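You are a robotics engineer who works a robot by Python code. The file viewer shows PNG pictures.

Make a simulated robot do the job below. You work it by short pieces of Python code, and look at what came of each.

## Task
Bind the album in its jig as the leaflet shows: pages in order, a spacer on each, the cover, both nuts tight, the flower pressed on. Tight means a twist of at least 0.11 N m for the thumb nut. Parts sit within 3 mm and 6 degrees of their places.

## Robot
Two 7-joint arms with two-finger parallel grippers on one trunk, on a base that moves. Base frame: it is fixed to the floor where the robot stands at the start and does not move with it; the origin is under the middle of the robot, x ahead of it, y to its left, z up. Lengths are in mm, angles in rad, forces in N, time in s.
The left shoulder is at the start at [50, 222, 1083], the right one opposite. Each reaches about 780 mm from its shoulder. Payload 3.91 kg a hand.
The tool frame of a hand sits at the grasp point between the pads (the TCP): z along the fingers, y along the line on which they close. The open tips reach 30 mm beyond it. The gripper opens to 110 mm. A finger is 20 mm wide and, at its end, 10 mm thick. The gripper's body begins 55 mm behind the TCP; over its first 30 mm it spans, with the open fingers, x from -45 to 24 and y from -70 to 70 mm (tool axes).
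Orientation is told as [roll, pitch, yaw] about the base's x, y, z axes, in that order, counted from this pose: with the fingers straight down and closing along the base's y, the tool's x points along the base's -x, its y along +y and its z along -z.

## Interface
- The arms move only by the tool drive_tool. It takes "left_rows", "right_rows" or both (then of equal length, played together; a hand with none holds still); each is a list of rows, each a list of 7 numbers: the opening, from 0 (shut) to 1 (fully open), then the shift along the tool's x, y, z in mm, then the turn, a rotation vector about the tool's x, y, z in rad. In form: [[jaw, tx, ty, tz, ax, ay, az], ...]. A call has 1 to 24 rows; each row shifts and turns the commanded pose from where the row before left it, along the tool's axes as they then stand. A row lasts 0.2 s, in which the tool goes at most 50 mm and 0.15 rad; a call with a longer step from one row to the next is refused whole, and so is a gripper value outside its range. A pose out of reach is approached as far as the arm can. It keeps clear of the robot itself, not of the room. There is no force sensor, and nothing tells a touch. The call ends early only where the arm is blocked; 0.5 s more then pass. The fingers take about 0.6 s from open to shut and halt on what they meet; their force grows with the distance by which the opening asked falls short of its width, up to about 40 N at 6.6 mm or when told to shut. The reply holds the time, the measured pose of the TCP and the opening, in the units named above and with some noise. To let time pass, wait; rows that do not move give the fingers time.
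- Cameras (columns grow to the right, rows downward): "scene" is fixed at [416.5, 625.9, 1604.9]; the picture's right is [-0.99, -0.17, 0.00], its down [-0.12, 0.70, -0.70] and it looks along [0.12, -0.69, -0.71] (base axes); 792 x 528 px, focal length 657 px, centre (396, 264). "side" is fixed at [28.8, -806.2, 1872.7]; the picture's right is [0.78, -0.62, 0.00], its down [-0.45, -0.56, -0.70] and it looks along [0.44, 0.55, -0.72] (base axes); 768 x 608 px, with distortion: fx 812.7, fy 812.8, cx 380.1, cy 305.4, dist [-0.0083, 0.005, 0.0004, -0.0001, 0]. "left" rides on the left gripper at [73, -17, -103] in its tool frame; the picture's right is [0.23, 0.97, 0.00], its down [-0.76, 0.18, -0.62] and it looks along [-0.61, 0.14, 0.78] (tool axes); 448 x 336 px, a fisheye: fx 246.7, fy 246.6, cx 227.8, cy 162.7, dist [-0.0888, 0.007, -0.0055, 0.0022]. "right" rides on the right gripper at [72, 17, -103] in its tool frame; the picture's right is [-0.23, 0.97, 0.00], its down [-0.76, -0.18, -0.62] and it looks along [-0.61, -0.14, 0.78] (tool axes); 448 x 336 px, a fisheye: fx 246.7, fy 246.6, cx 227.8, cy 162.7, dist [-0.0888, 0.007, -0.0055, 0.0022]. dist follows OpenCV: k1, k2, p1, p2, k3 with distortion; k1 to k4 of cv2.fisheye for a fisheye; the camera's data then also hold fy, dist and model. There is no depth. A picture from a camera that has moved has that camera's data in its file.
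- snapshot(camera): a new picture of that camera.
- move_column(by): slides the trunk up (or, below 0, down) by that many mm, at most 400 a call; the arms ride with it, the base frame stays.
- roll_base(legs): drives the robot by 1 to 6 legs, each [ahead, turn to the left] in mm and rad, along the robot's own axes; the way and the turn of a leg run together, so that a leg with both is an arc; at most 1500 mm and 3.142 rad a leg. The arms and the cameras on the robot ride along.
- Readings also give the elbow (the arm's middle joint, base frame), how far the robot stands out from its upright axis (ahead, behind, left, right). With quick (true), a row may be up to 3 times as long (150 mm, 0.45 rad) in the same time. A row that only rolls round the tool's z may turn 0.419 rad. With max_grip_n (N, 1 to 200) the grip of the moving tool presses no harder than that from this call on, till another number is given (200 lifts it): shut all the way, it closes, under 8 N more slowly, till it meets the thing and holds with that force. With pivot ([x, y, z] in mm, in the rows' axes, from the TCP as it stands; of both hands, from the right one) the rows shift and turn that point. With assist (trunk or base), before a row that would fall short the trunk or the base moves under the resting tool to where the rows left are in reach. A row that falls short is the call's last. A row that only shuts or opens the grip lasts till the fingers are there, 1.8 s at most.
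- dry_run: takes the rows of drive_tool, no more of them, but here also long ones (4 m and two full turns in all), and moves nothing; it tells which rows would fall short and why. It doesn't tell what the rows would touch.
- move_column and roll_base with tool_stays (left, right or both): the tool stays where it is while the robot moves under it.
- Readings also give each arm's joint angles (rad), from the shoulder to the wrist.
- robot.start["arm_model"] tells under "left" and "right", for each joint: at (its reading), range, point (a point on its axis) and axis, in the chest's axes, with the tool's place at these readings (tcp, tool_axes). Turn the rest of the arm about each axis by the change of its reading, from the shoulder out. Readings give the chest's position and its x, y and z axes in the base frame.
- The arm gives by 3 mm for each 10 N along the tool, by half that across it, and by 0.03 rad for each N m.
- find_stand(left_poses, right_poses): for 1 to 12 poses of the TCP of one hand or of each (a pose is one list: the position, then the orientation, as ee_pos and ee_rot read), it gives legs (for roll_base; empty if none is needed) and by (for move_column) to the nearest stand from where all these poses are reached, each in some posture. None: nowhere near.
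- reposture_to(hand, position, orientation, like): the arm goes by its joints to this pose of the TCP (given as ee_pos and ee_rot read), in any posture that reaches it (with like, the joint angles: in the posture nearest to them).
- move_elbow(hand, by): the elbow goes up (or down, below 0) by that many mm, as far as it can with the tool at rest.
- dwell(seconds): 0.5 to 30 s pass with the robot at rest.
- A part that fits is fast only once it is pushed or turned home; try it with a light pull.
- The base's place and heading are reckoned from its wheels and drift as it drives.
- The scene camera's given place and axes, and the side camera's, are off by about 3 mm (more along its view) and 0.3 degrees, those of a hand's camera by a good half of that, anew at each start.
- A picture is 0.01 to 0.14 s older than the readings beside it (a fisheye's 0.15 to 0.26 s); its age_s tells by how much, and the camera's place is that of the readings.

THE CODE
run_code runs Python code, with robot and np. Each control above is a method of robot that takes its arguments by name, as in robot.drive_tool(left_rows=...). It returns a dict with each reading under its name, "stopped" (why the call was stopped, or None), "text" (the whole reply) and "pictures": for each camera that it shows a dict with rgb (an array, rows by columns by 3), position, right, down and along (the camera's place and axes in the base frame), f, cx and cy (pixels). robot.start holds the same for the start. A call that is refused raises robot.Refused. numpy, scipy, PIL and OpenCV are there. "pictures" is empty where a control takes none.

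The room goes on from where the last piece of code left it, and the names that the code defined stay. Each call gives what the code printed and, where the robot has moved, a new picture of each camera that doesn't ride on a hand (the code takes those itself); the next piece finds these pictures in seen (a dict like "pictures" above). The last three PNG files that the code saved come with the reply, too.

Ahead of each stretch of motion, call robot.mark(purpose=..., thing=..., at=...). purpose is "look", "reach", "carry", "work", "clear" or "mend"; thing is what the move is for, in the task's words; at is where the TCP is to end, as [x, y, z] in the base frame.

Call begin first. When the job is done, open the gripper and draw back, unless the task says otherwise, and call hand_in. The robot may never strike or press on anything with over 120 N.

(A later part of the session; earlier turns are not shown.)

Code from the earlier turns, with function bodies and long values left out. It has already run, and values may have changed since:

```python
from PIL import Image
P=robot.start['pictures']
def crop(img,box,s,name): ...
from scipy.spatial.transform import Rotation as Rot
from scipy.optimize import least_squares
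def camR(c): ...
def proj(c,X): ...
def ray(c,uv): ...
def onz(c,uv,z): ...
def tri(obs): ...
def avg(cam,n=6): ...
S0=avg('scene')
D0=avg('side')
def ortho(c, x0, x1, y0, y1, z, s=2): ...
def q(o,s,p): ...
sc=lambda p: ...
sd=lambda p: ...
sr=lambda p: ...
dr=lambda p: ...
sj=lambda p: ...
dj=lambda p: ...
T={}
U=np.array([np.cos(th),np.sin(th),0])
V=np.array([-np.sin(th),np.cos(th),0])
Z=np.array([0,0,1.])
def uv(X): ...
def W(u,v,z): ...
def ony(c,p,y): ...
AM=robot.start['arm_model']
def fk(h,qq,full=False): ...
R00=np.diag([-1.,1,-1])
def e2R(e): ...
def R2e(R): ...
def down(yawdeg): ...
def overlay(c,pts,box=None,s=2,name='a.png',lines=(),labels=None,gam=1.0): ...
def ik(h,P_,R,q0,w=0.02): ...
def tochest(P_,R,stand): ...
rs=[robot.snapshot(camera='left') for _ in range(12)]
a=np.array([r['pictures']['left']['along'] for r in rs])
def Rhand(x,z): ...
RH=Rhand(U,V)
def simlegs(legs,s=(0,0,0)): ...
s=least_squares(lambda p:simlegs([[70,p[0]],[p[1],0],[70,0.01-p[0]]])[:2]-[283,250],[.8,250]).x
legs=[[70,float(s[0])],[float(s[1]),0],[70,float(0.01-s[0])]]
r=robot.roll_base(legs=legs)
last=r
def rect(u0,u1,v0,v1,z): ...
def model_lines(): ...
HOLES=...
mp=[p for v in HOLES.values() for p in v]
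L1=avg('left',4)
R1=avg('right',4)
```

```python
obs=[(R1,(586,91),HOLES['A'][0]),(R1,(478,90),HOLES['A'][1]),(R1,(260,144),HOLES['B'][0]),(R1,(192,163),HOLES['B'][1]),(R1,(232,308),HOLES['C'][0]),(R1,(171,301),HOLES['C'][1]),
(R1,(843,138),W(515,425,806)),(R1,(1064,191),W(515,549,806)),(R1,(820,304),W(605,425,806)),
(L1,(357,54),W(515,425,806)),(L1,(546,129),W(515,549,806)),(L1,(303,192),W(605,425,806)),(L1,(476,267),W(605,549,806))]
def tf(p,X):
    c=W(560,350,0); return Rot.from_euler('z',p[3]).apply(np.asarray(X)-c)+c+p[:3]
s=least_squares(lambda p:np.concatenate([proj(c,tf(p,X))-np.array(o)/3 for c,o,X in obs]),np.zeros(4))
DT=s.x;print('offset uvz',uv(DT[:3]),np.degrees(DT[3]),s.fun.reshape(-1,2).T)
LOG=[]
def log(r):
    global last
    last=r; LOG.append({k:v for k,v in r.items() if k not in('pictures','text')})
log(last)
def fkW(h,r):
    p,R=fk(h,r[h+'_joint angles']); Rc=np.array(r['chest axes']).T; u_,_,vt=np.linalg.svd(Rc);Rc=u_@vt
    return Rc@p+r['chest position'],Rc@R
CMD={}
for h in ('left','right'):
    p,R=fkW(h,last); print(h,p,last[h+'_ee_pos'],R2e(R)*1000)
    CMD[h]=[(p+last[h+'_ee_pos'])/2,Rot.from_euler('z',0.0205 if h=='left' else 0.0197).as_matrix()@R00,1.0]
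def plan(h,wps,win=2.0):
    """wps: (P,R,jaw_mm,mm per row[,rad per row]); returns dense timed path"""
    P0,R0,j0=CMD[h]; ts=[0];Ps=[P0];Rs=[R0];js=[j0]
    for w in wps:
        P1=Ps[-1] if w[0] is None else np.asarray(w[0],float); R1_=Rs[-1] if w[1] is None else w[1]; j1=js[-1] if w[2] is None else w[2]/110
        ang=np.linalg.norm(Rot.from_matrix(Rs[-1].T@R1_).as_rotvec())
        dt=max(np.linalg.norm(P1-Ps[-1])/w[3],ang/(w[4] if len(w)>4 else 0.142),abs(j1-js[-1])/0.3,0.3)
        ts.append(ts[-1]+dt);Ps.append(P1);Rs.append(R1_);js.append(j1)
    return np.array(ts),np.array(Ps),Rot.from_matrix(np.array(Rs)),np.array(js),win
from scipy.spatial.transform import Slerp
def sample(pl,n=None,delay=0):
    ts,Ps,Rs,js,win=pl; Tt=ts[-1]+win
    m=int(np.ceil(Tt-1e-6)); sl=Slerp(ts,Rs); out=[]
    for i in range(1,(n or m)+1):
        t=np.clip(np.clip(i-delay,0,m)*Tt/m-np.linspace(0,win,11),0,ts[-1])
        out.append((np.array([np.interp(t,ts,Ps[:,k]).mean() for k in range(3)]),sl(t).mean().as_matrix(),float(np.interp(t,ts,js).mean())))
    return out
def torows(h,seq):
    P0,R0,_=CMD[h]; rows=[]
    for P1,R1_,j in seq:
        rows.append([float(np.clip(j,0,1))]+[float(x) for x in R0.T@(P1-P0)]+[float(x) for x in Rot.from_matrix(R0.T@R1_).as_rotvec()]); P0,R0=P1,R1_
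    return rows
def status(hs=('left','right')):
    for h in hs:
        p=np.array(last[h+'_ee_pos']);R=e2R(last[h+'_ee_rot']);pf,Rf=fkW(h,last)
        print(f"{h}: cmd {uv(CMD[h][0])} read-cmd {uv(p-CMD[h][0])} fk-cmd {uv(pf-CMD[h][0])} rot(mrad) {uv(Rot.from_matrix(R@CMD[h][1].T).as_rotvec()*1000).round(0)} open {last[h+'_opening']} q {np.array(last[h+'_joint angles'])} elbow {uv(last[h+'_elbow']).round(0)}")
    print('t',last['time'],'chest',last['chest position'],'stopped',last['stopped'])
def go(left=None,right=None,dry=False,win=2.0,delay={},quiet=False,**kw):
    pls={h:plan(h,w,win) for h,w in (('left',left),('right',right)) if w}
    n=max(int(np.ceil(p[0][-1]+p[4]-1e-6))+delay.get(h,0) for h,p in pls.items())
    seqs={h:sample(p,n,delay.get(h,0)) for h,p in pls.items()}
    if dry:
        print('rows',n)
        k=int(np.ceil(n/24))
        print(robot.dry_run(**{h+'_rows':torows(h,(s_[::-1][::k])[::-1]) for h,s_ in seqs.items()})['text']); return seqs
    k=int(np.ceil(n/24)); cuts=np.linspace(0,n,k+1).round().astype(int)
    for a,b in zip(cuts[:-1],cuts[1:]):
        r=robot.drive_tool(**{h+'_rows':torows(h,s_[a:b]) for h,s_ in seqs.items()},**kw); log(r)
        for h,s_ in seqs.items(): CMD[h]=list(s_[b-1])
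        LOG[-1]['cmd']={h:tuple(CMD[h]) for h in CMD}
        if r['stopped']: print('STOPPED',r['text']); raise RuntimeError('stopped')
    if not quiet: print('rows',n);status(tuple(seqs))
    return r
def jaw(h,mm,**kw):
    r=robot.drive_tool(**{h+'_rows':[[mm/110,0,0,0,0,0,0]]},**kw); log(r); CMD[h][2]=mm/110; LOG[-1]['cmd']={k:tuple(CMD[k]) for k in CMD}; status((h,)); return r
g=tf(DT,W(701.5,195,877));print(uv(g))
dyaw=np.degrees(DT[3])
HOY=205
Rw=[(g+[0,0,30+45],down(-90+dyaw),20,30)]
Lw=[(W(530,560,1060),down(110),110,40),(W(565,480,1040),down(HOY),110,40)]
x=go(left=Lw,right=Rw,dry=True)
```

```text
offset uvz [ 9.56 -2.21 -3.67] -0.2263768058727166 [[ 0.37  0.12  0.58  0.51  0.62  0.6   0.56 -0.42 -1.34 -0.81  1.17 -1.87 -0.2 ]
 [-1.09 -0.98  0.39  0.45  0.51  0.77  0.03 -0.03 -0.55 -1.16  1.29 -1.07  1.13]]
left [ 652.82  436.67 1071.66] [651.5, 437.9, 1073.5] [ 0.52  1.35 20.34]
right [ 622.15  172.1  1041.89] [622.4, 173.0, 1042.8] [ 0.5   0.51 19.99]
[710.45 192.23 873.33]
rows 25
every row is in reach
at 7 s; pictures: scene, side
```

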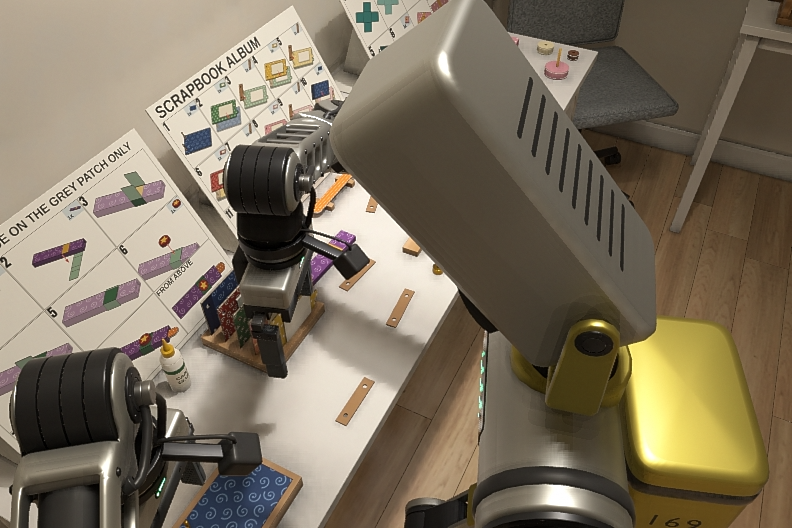

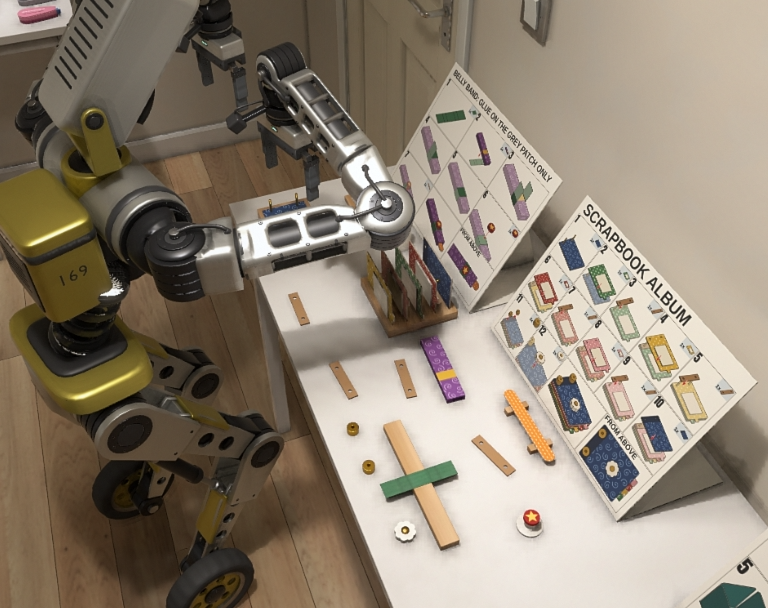

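```python
robot.mark(purpose='reach',thing='green page',at=[float(x) for x in g+[0,0,16]])
Rw=[(g+[0,0,30+30],down(-90+dyaw),20,30,0.11)]
Lw=[(W(530,560,1060),down(110),110,40,0.149),(W(565,480,1040),down(HOY),110,40,0.149)]
go(left=Lw,right=Rw)
R2=avg('right',4);L2=avg('left',4)
ML=[[tf(DT,p) for p in l] for l in model_lines()]
overlay(L2,[tf(DT,p) for p in mp],s=3,name='a.png',lines=ML);overlay(R2,[],s=3,name='b.png',lines=ML)
```

```text
rows 24
left: cmd [ 565.  480. 1040.] read-cmd [ 2.4  -0.14 -0.5 ] fk-cmd [ 1.79 -0.66 -1.04] rot(mrad) [-1.  5.  2.] open 109.9 q [ 2.28  0.29 -1.94  1.69 -0.9   1.41  1.33] elbow [ 372.  694. 1264.]
right: cmd [710.45 192.23 933.33] read-cmd [-0.79 -1.2  -0.03] fk-cmd [-0.09 -1.35 -1.32] rot(mrad) [-2.  2.  2.] open 20.4 q [ 1.7   1.05 -1.61  1.8  -1.49  1.64 -0.51] elbow [ 552.  -50. 1104.]
t 11.6 chest [292.0, 256.2, 1081.7] stopped None
at 12 s; pictures: scene, side, a.png, b.png
```

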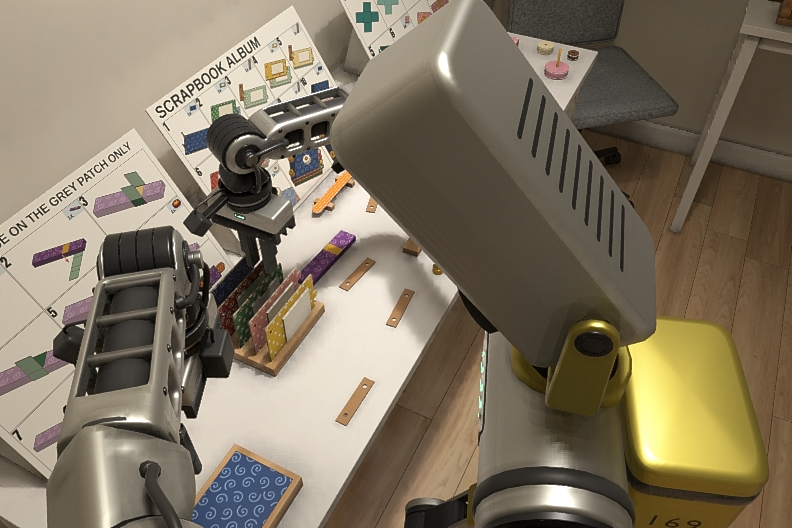

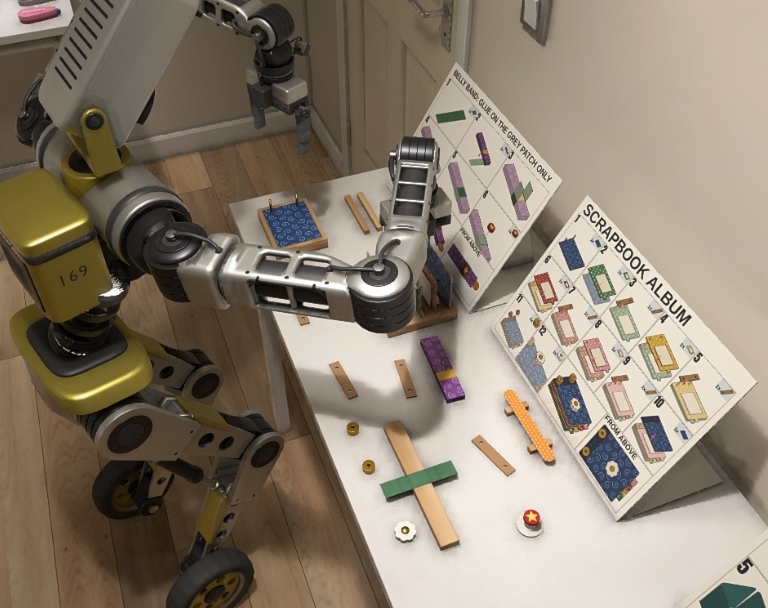

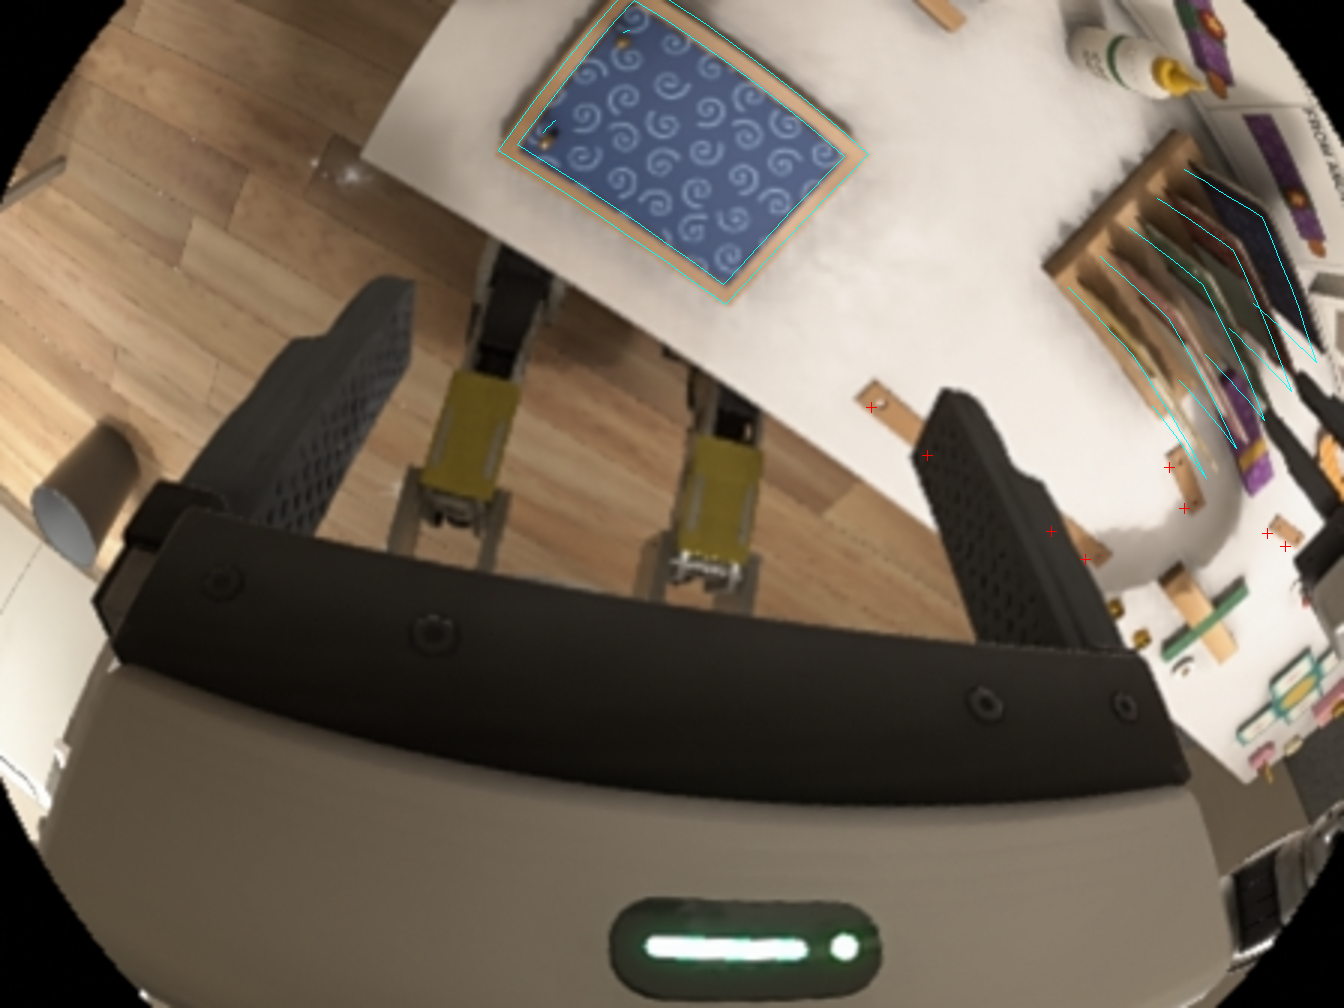

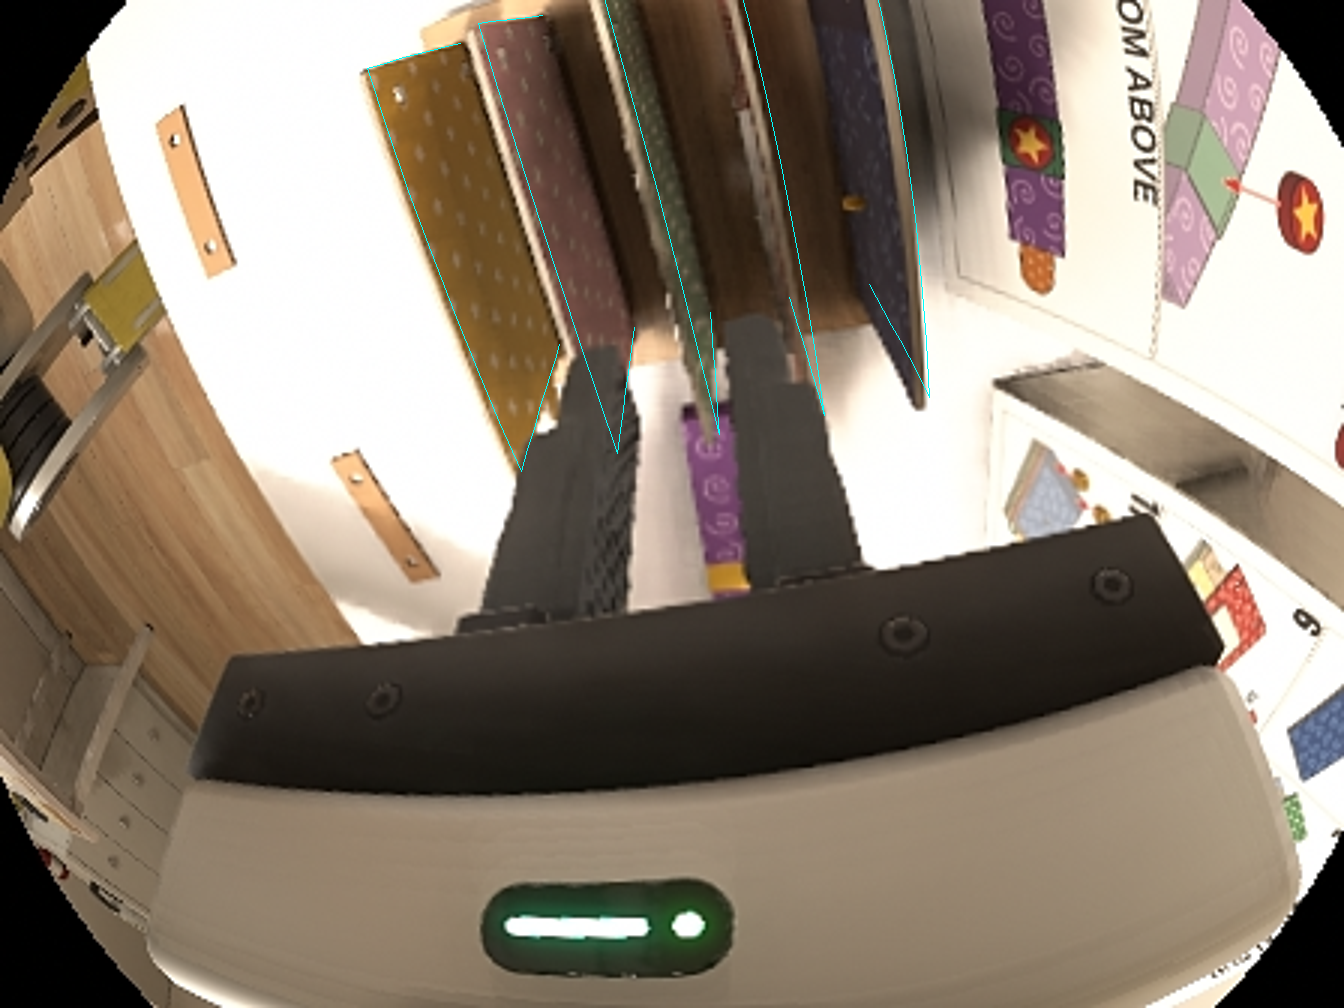

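```python
MOUNT={}
for h,cs in (('left',[(robot.start,P['left']),(LOG[0],L1),(LOG[1],L2)]),('right',[(robot.start,P['right']),(LOG[0],R1),(LOG[1],R2)])):
    ps=[];Rs=[]
    for r,c in cs:
        p=np.array(r[h+'_ee_pos']);R=e2R(r[h+'_ee_rot']);pf,Rf=fkW(h,r)
        print(h,R.T@(c['position']-p),Rf.T@(c['position']-pf),(camR(c)@R).ravel().round(4).tolist())
        ps.append(R.T@(c['position']-p));Rs.append(camR(c)@R)
    MOUNT[h]=[np.mean(ps,0),Rot.from_matrix(Rs).mean().as_matrix()]
    print(MOUNT[h][0],Rot.from_matrix([a@MOUNT[h][1].T for a in Rs]).as_rotvec()*1000)
MOUNT['left'][0]=np.array([72.9,-17,-103.]);MOUNT['right'][0]=np.array([72.3,17,-103.])
def camat(h,c,P_=np.zeros(3),R=np.eye(3)):
    d=dict(c); d['position']=P_+R@MOUNT[h][0]; M=MOUNT[h][1]@R.T; d['right'],d['down'],d['along']=M; return d
def fing(w):
    L=[]
    for s_ in (-1,1):
        y=s_*w/2
        L+= [[(10,y,-40),(10,y,30),(-10,y,30),(-10,y,-40)],[(10,y,30),(10,y+s_*10,30),(10,y+s_*10,10)]]
    return L
overlay(camat('right',R2),[],(150,80,320,220),8,'a.png',lines=fing(20),gam=.6)
overlay(camat('left',L2),[],(80,70,370,230),5,'b.png',lines=fing(110),gam=.6)
overlay(camat('right',R1),[],(90,70,380,230),5,'c.png',lines=fing(110),gam=.6)
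```

```text
left [  73.35  -18.08 -104.9 ] [  72.34  -17.13 -103.91] [0.225, 0.9744, 0.0028, -0.7611, 0.1775, -0.6239, -0.6084, 0.1383, 0.7815]
left [  70.62  -17.38 -101.08] [  72.01  -16.16 -102.85] [0.2251, 0.9743, -0.0008, -0.7615, 0.1754, -0.6239, -0.6078, 0.1411, 0.7815]
left [  71.75  -17.38 -102.14] [  72.51  -18.   -102.61] [0.2254, 0.9743, 0.0, -0.7624, 0.1764, -0.6227, -0.6066, 0.1403, 0.7825]
[  71.91  -17.61 -102.71] [[ 0.52  1.76  1.2 ]
 [ 0.56 -1.12 -1.  ]
 [-1.08 -0.65 -0.21]]
right [  72.28   16.87 -106.09] [  72.89   17.23 -104.93] [-0.2272, 0.9739, -0.0007, -0.7632, -0.1785, -0.621, -0.6049, -0.1405, 0.7838]
right [  73.18   17.29 -102.92] [  72.95   18.41 -103.76] [-0.2258, 0.9742, -0.0024, -0.7621, -0.1781, -0.6225, -0.6068, -0.1387, 0.7827]
right [  73.29   16.65 -102.28] [  73.45   16.06 -103.55] [-0.2255, 0.9742, 0.0008, -0.7628, -0.1761, -0.6222, -0.6061, -0.1409, 0.7828]
[  72.92   16.93 -103.76] [[-1.17  0.71 -0.76]
 [ 0.73 -1.5  -0.68]
 [ 0.44  0.78  1.44]]
at 12 s; pictures: a.png, b.png, c.png
```

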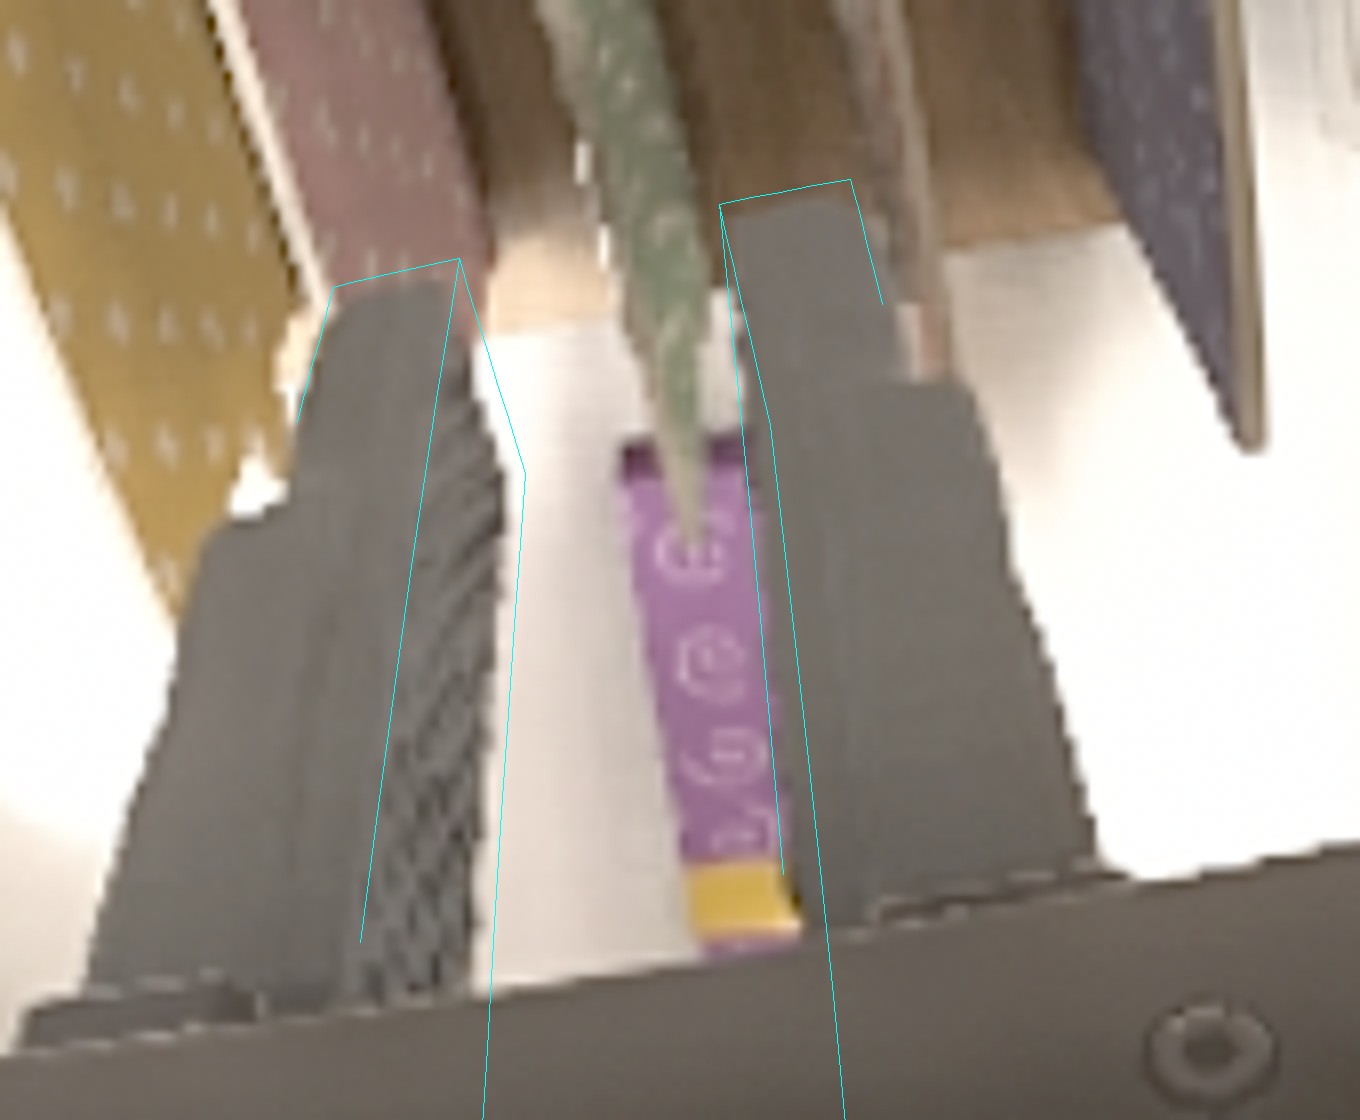

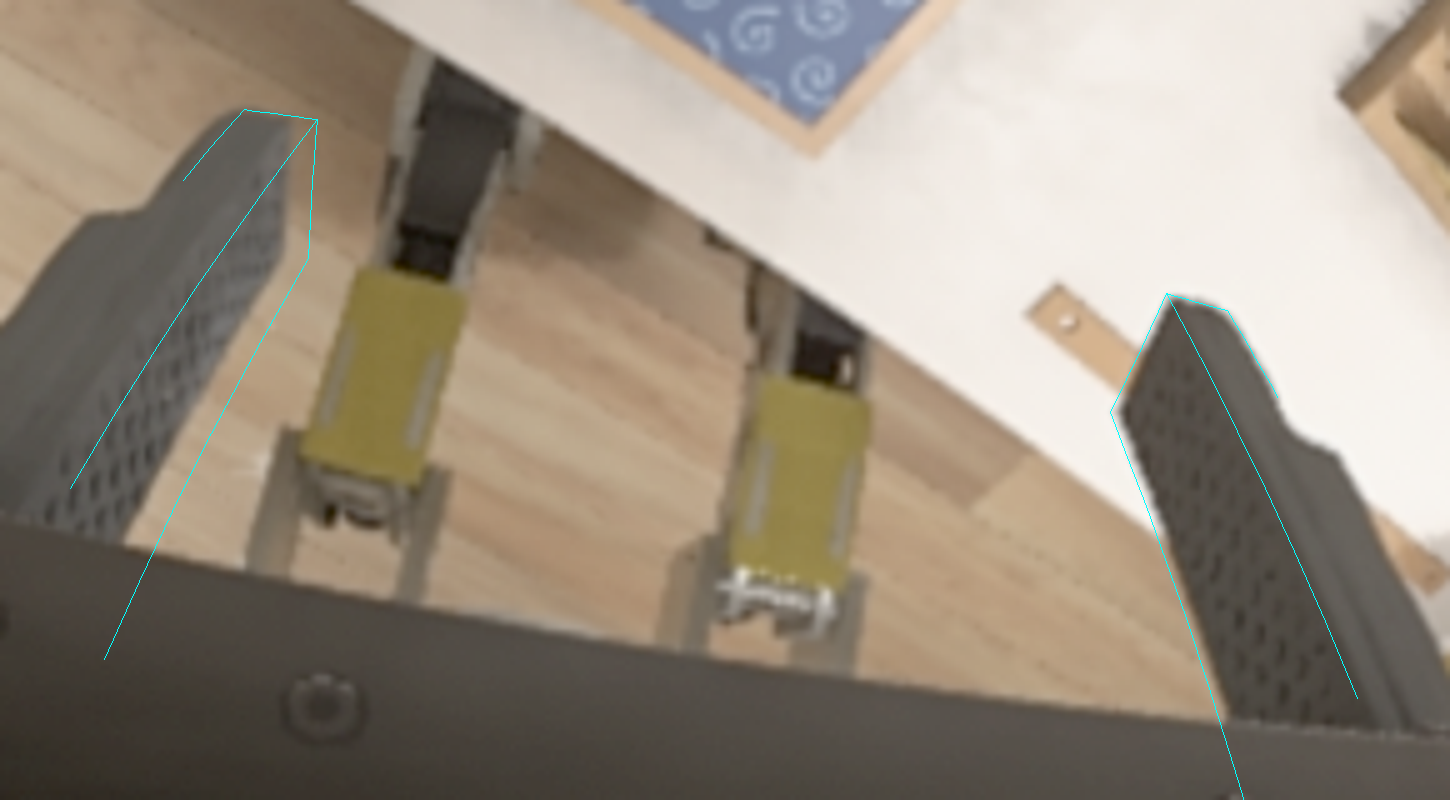

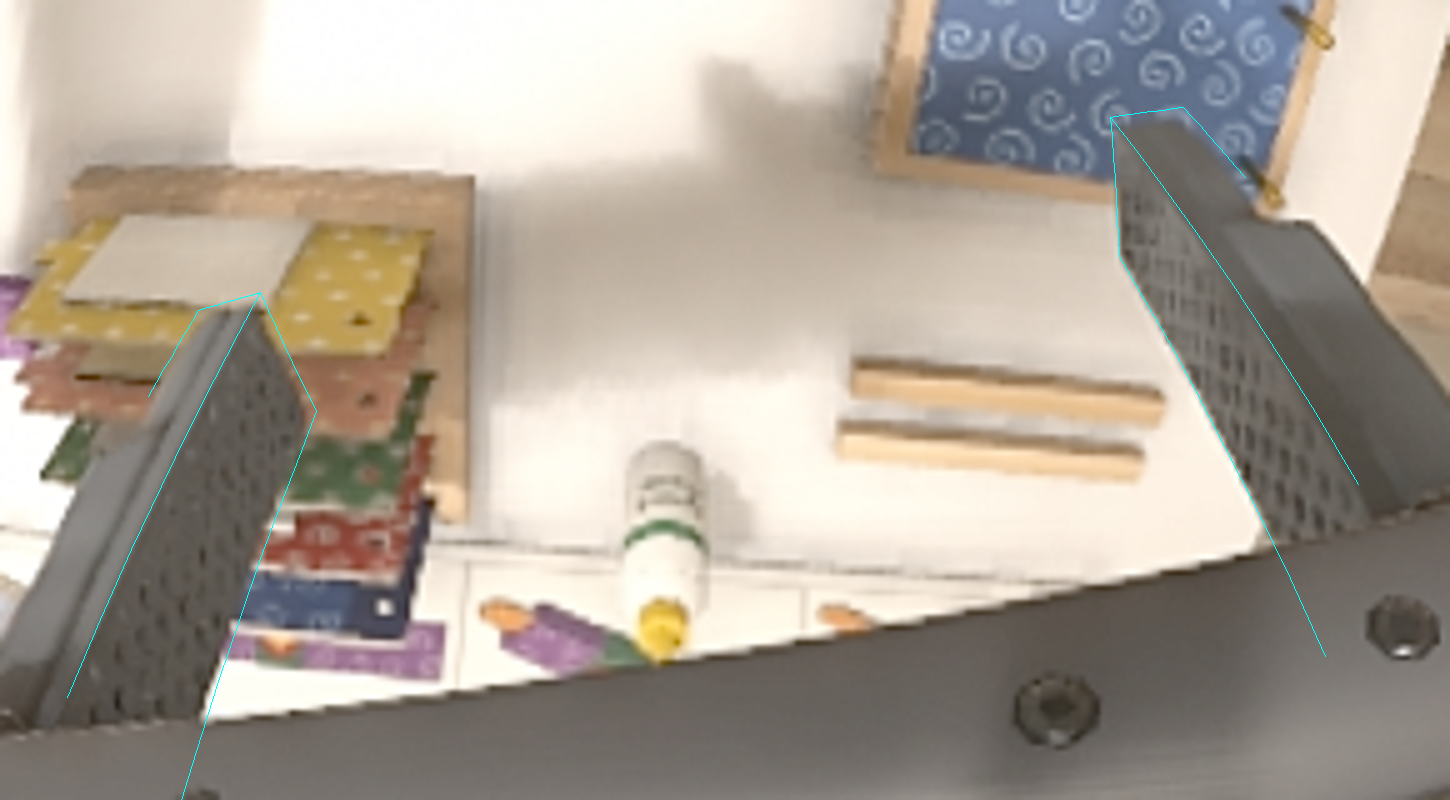

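```python
M0={h:[MOUNT[h][0].copy(),MOUNT[h][1].copy()] for h in MOUNT}
def blob(img,p,r=9,dark=True):
    return p
fo=[('right',q((150,80),8,(452,278)),(10,-1,20.2)),('right',q((150,80),8,(508,480)),(-10,-1,20.2)),('right',q((150,80),8,(722,222)),(10,1,20.2)),
('right',q((90,70),5,(255,303)),(10,-1,110)),('right',q((90,70),5,(310,417)),(-10,-1,110)),('right',q((90,70),5,(1114,124)),(10,1,110)),('right',q((90,70),5,(1121,257)),(-10,1,110)),
('left',q((80,70),5,(291,118)),(10,-1,110)),('left',q((80,70),5,(285,250)),(-10,-1,110)),('left',q((80,70),5,(1170,297)),(10,1,110)),('left',q((80,70),5,(1120,412)),(-10,1,110))]
so={'left':[(223,583),(434,635),(986,704),(1124,707)],'right':[(250,704),(382,700),(903,635),(1111,586)]}
def setm(p):
    for i,h in enumerate(('left','right')):
        MOUNT[h]=[M0[h][0]+p[6*i:6*i+3],M0[h][1]@Rot.from_rotvec(p[6*i+3:6*i+6]/1000).as_matrix()]
def res(p):
    setm(p); C={h:camat(h,c) for h,c in (('left',L2),('right',R2))}; out=[]
    for h,o,(x,s_,w) in fo: out+=list((proj(C[h],(x*(1+p[12]/10),s_*(w/2+p[13]),30))-o)/0.5)
    xs,zs,a,b=p[14:18]
    for h in so:
        for o,y in zip(so[h],(-b,-a,a,b)): out+=list((proj(C[h],(xs,y,zs))-np.array(o)/3)/0.4)
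    return np.r_[out,p[0:3]/1.5,p[3:6]/3,p[6:9]/1.5,p[9:12]/3,p[12]/0.4,p[13]/0.4]
s=least_squares(res,np.r_[np.zeros(14),24,-60,25,50]);setm(s.x);print(s.x,s.fun)
print(np.sqrt(np.diag(np.linalg.inv(s.jac.T@s.jac))))
print(MOUNT['left'][0],MOUNT['right'][0])
overlay(camat('right',R2),[],(110,0,320,165),6.5,'a.png',gam=.8)
```

```text
[ -2.34   1.52   3.28   0.98  -2.09  -0.17   0.65   0.61   0.94  -0.52   1.81  -0.79  -0.57   0.54  23.13 -63.39  25.18  45.77] [-1.14 -0.07  0.82 -0.06  0.57 -0.56  0.19  0.39 -0.56 -0.42 -0.21  1.05  0.39  0.52  0.91 -0.32  0.32  0.7   0.22 -0.69 -1.28 -0.65  0.2  -0.32 -0.03  0.09
 -0.05  0.67 -0.04 -0.04 -0.15 -0.23  0.06  0.44  0.03 -0.06 -0.1  -0.48 -1.56  1.01  2.18  0.33 -0.7  -0.06  0.43  0.4   0.63 -0.17  0.6  -0.26 -1.41  1.35]
[0.4  0.29 0.52 1.55 2.29 1.83 0.41 0.34 0.53 1.71 2.28 1.89 0.11 0.18 0.59 0.58 0.3  0.53]
[ 70.56 -15.48 -99.72] [  72.95   17.61 -102.06]
at 12 s; pictures: a.png
```

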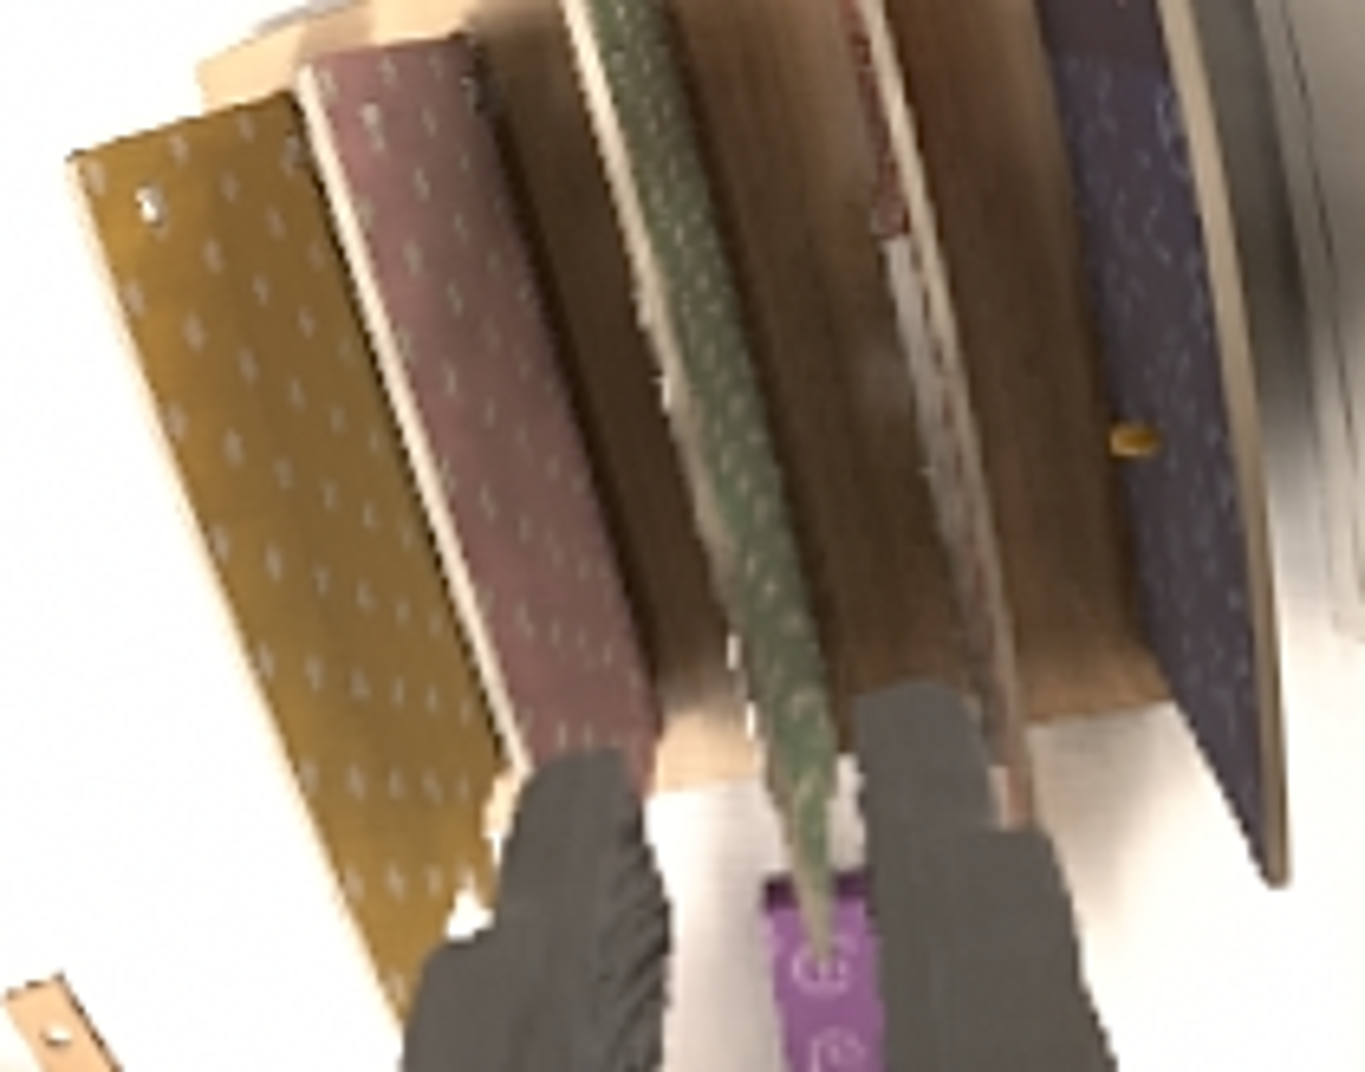

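```python
def best(h,r=None):
    r=r or last; p=np.array(r[h+'_ee_pos']);R=e2R(r[h+'_ee_rot']);pf,Rf=fkW(h,r)
    return (p+pf)/2,Rot.from_matrix([R,Rf]).mean().as_matrix()
cR1=camat('right',R1,*best('right',LOG[0])); cR2=camat('right',R2,*best('right')); cL1=camat('left',L1,*best('left',LOG[0])); cL2=camat('left',L2,*best('left'))
a2=lambda p:q((110,0),6.5,p); a1=lambda p:q((90,70),5,p)
print('yel spine',[uv(x) if i==0 else x for i,x in enumerate(tri([(cR1,a1((386,352))),(cR2,a2((71,160)))]))])
print('pink spine',[uv(x) if i==0 else x for i,x in enumerate(tri([(cR1,a1((392,437))),(cR2,a2((304,68)))]))])
print('spA',[uv(tri([(cR1,np.array(a)/3),(cR2,np.array(b)/3)])[0]) for a,b in [((586,91),(175,140)),((478,90),(210,246)),((260,144),(356,478)),((192,163),(412,562))]])
print('stud',uv(tri([(D0,dr((780,643))),(cR2,a2((1120,440)))])[0]))
ct=camat('right',R2,*CMD['right'][:2])
for n,ps in {'yel':[(71,160),(212,550),(405,1015)],'pink':[(304,68),(405,440),(520,765)],'grn':[(575,5),(652,290),(822,955)],'red':[(868,5),(950,330),(1012,700)],'cov':[(1174,5),(1238,400),(1279,884)]}.items():
    print(n,[uv(onz(ct,a2(p),874)) for p in ps])
```

```text
yel spine [array([654.32, 274.31, 872.4 ]), [0.55, 0.95]]
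pink spine [array([682.54, 274.12, 873.25]), [0.86, 1.62]]
spA [array([516.54, 297.52, 781.21]), array([515.17, 242.58, 781.99]), array([532.81, 108.86, 782.38]), array([536.38,  52.75, 782.31])]
stud [757.78 199.64 836.88]
yel [array([655.3 , 275.08, 874.  ]), array([655.5 , 224.44, 874.  ]), array([655.19, 157.46, 874.  ])]
pink [array([682.98, 274.4 , 874.  ]), array([680.98, 229.75, 874.  ]), array([681.23, 188.22, 874.  ])]
grn [array([710.95, 271.82, 874.  ]), array([710.43, 238.68, 874.  ]), array([709.19, 153.97, 874.  ])]
red [array([738.57, 264.76, 874.  ]), array([738.82, 227.64, 874.  ]), array([737.51, 183.47, 874.  ])]
cov [array([769.07, 260.65, 874.  ]), array([768.01, 215.05, 874.  ]), array([767.1 , 151.98, 874.  ])]
at 12 s; pictures: none, as the robot has not moved
```

```python
def boxpts(lo,hi,n=5):
    g_=np.array(np.meshgrid(*[np.linspace(a,b,n) for a,b in zip(lo,hi)])).reshape(3,-1).T; return g_
def handboxes(h,w):
    s_=-1 if h=='left' else 1
    return {'f-':((-10,-w/2-16,-55),(10,-w/2,30)),'f+':((-10,w/2,-55),(10,w/2+16,30)),'body':((-45,-70,-110),(24,70,-55)),'wrist':((-60,-55,-240),(55,55,-110)),'cam':((40,s_*17-22,-150),(105,s_*17+22,-85))}
def boxdist(pts,lo,hi): return np.linalg.norm(np.maximum(0,np.maximum(np.array(lo)-pts,pts-np.array(hi))),axis=1).min()
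RT=np.array([U,V,Z])
OBS={'rack':((643,142,780),(781,288,874)),'glue':((743,340,780),(779,376,892)),'jig':((516,414,780),(624,553,804)),'posts':((540,534,780),(605,544,836)),'table':((468,-1000,700),(1100,625,781))}
def clear(seqs,held={},skip=()):
    n=len(next(iter(seqs.values()))); out={}
    for i in range(n):
        st={h:(seqs[h][i] if h in seqs else CMD[h]) for h in CMD}; parts={}
        for h,(P_,R,j) in st.items():
            b=handboxes(h,j*110)
            if h in held: b['held']=held[h]
            parts[h]=b
        for h in seqs:
            P_,R,j=st[h]; o='left' if h=='right' else 'right'
            for k,b in parts[h].items():
                pts=boxpts(*b)@R.T+P_
                for on,ob in OBS.items(): 
                    d=boxdist(pts@RT.T,*ob); key=(h,k,on)
                    if d<out.get(key,(1e9,))[0]: out[key]=(round(d),i)
                # leaflet plane
                t=pts@RT.T; d=((809+(t[:,2]-781)*0.555-t[:,0])*0.874).min(); key=(h,k,'leaflet')
                if d<out.get(key,(1e9,))[0]: out[key]=(round(d),i)
                pl=(pts-st[o][0])@st[o][1]
                for k2,b2 in parts[o].items():
                    d=boxdist(pl,*b2); key=(h,k,o+' '+k2)
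                    if d<out.get(key,(1e9,))[0]: out[key]=(round(d),i)
    print({k:v for k,v in out.items() if v[0]<30 and k[2] not in skip})
robot.mark(purpose='reach',thing='green page',at=[float(x) for x in W(709.8,192,889.5)])
go(right=[(W(709.8,192,915),down(-90.6),20,18),(W(709.8,192,889.5),None,20,12)])
R3=avg('right',2)
jaw('right',0)
R4=avg('right',2)
Image.fromarray(np.hstack([R3['rgb'][:220,100:340],R4['rgb'][:220,100:340]])).resize((1440,660),Image.BICUBIC).save('a.png')
hx=Rot.from_euler('z',np.radians(HOY-180)).apply(U); hd=np.cross(Z,hx)
HC=W(565,480,975)-16*hx; RHO=Rhand(hx,hd); PHO=HC-22*hx-61*hd; print(uv(PHO))
def to_ho(u):
    return [(W(u,192,915),None,0,14),(W(u,192,1000),None,0,35),(PHO+[0,0,-12]-25*hd,RHO,0,40,0.145),(PHO,RHO,0,20)]
sq=go(right=to_ho(709.8),dry=True); clear({'right':sq['right'][5:]},held={'right':((-48,-5,16),(82,1,106))})
```

```text
rows 6
right: cmd [709.8 192.  889.5] read-cmd [-1.2  -0.25 -0.4 ] fk-cmd [ 0.24 -1.32 -1.26] rot(mrad) [-2.  1. -1.] open 20.4 q [ 1.61  1.06 -1.64  1.81 -1.56  1.54 -0.49] elbow [ 554.  -54. 1087.]
t 13.1 chest [292.0, 256.3, 1081.7] stopped None
right: cmd [709.8 192.  889.5] read-cmd [-0.66 -0.29 -0.4 ] fk-cmd [ 0.28 -1.09 -1.31] rot(mrad) [-1. -2. -2.] open 1.1 q [ 1.61  1.06 -1.64  1.81 -1.56  1.54 -0.49] elbow [ 554.  -54. 1087.]
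t 13.7 chest [292.1, 256.2, 1081.7] stopped None
[556.34 408.66 975.  ]
rows 21
every row is in reach
{('right', 'f-', 'left f+'): (26, 15), ('right', 'held', 'rack'): (11, 2)}
at 14 s; pictures: scene, side, a.png
```

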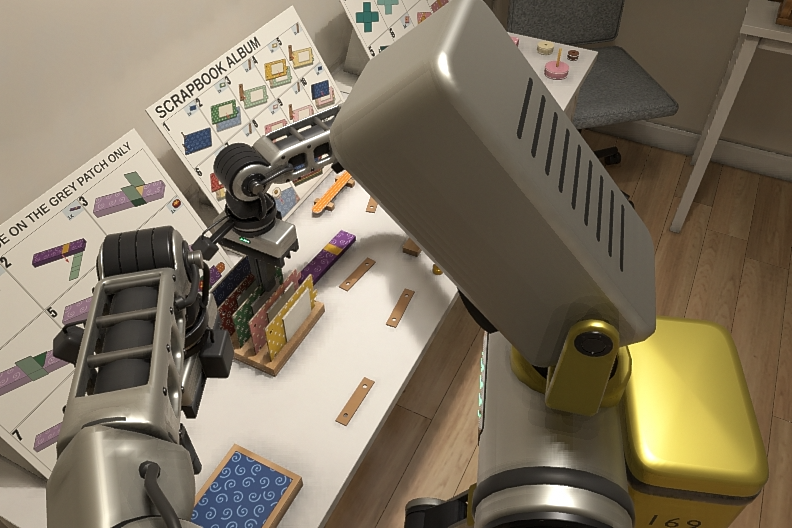

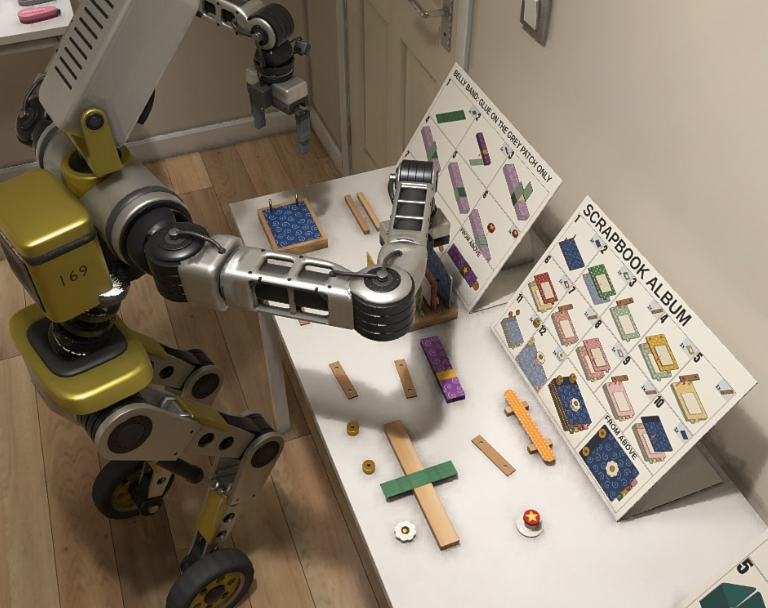

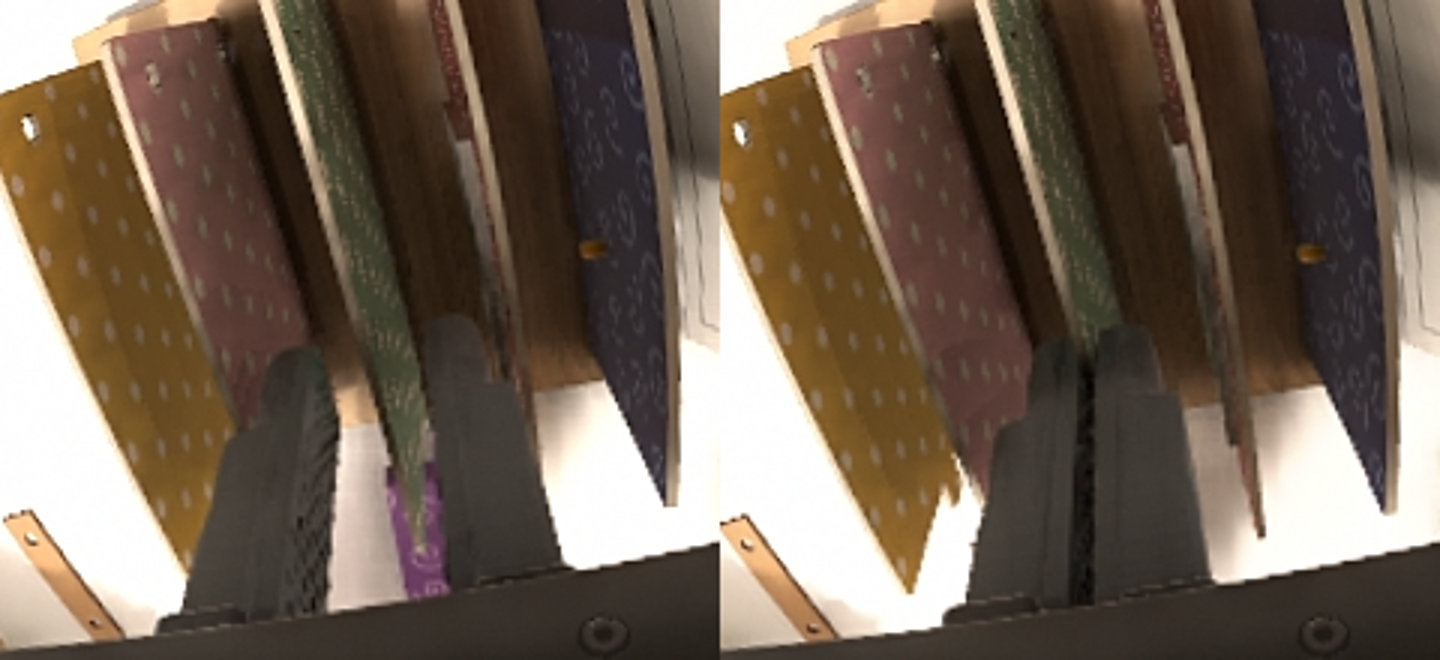

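```python
def to_ho(u):
    return [(W(u,192,912),None,0,14),(W(u,192,1008),None,0,38),(PHO+[0,0,-8]-15*hd,RHO,0,40,0.145),(PHO,RHO,0,15)]
robot.mark(purpose='carry',thing='green page',at=[float(x) for x in PHO])
go(right=to_ho(709.8))
import time
time.sleep(0.4)
L3=avg('left',3);R5=avg('right',2); status(('left',))
def pagelines(C,x,L=120,Wd=90):
    y=np.cross(Z,x); o=[[C+a*x*L/2+b*y*Wd/2 for a,b in((-1,-1),(1,-1),(1,1),(-1,1),(-1,-1))]]
    for b in(-28,28): o.append([C+51*x+b*y+3.5*(np.cos(t)*x+np.sin(t)*y) for t in np.linspace(0,6.29,9)])
    return o
overlay(camat('left',L3,*CMD['left'][:2]),[],s=3,name='a.png',lines=pagelines(HC,hx))
overlay(camat('right',R5,*CMD['right'][:2]),[],s=3,name='b.png',lines=pagelines(HC,hx)+[[CMD['left'][0]+CMD['left'][1]@np.array(p) for p in l] for l in fing(110)])
```

```text
rows 21
right: cmd [556.34 408.66 975.  ] read-cmd [ 0.67 -1.2  -1.1 ] fk-cmd [ 0.24  0.06 -1.34] rot(mrad) [0. 2. 4.] open 1.3 q [ 1.08  0.97 -1.36  2.   -0.25  0.69 -0.1 ] elbow [548. -37. 999.]
t 18.2 chest [292.0, 256.3, 1082.4] stopped None
left: cmd [ 565.  480. 1040.] read-cmd [ 2.34  0.05 -0.4 ] fk-cmd [ 1.9  -0.25 -0.45] rot(mrad) [-2.  1. -2.] open 109.9 q [ 2.28  0.29 -1.94  1.69 -0.91  1.41  1.32] elbow [ 372.  694. 1264.]
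t 18.2 chest [292.0, 256.3, 1082.4] stopped None
at 18 s; pictures: scene, side, a.png, b.png
```

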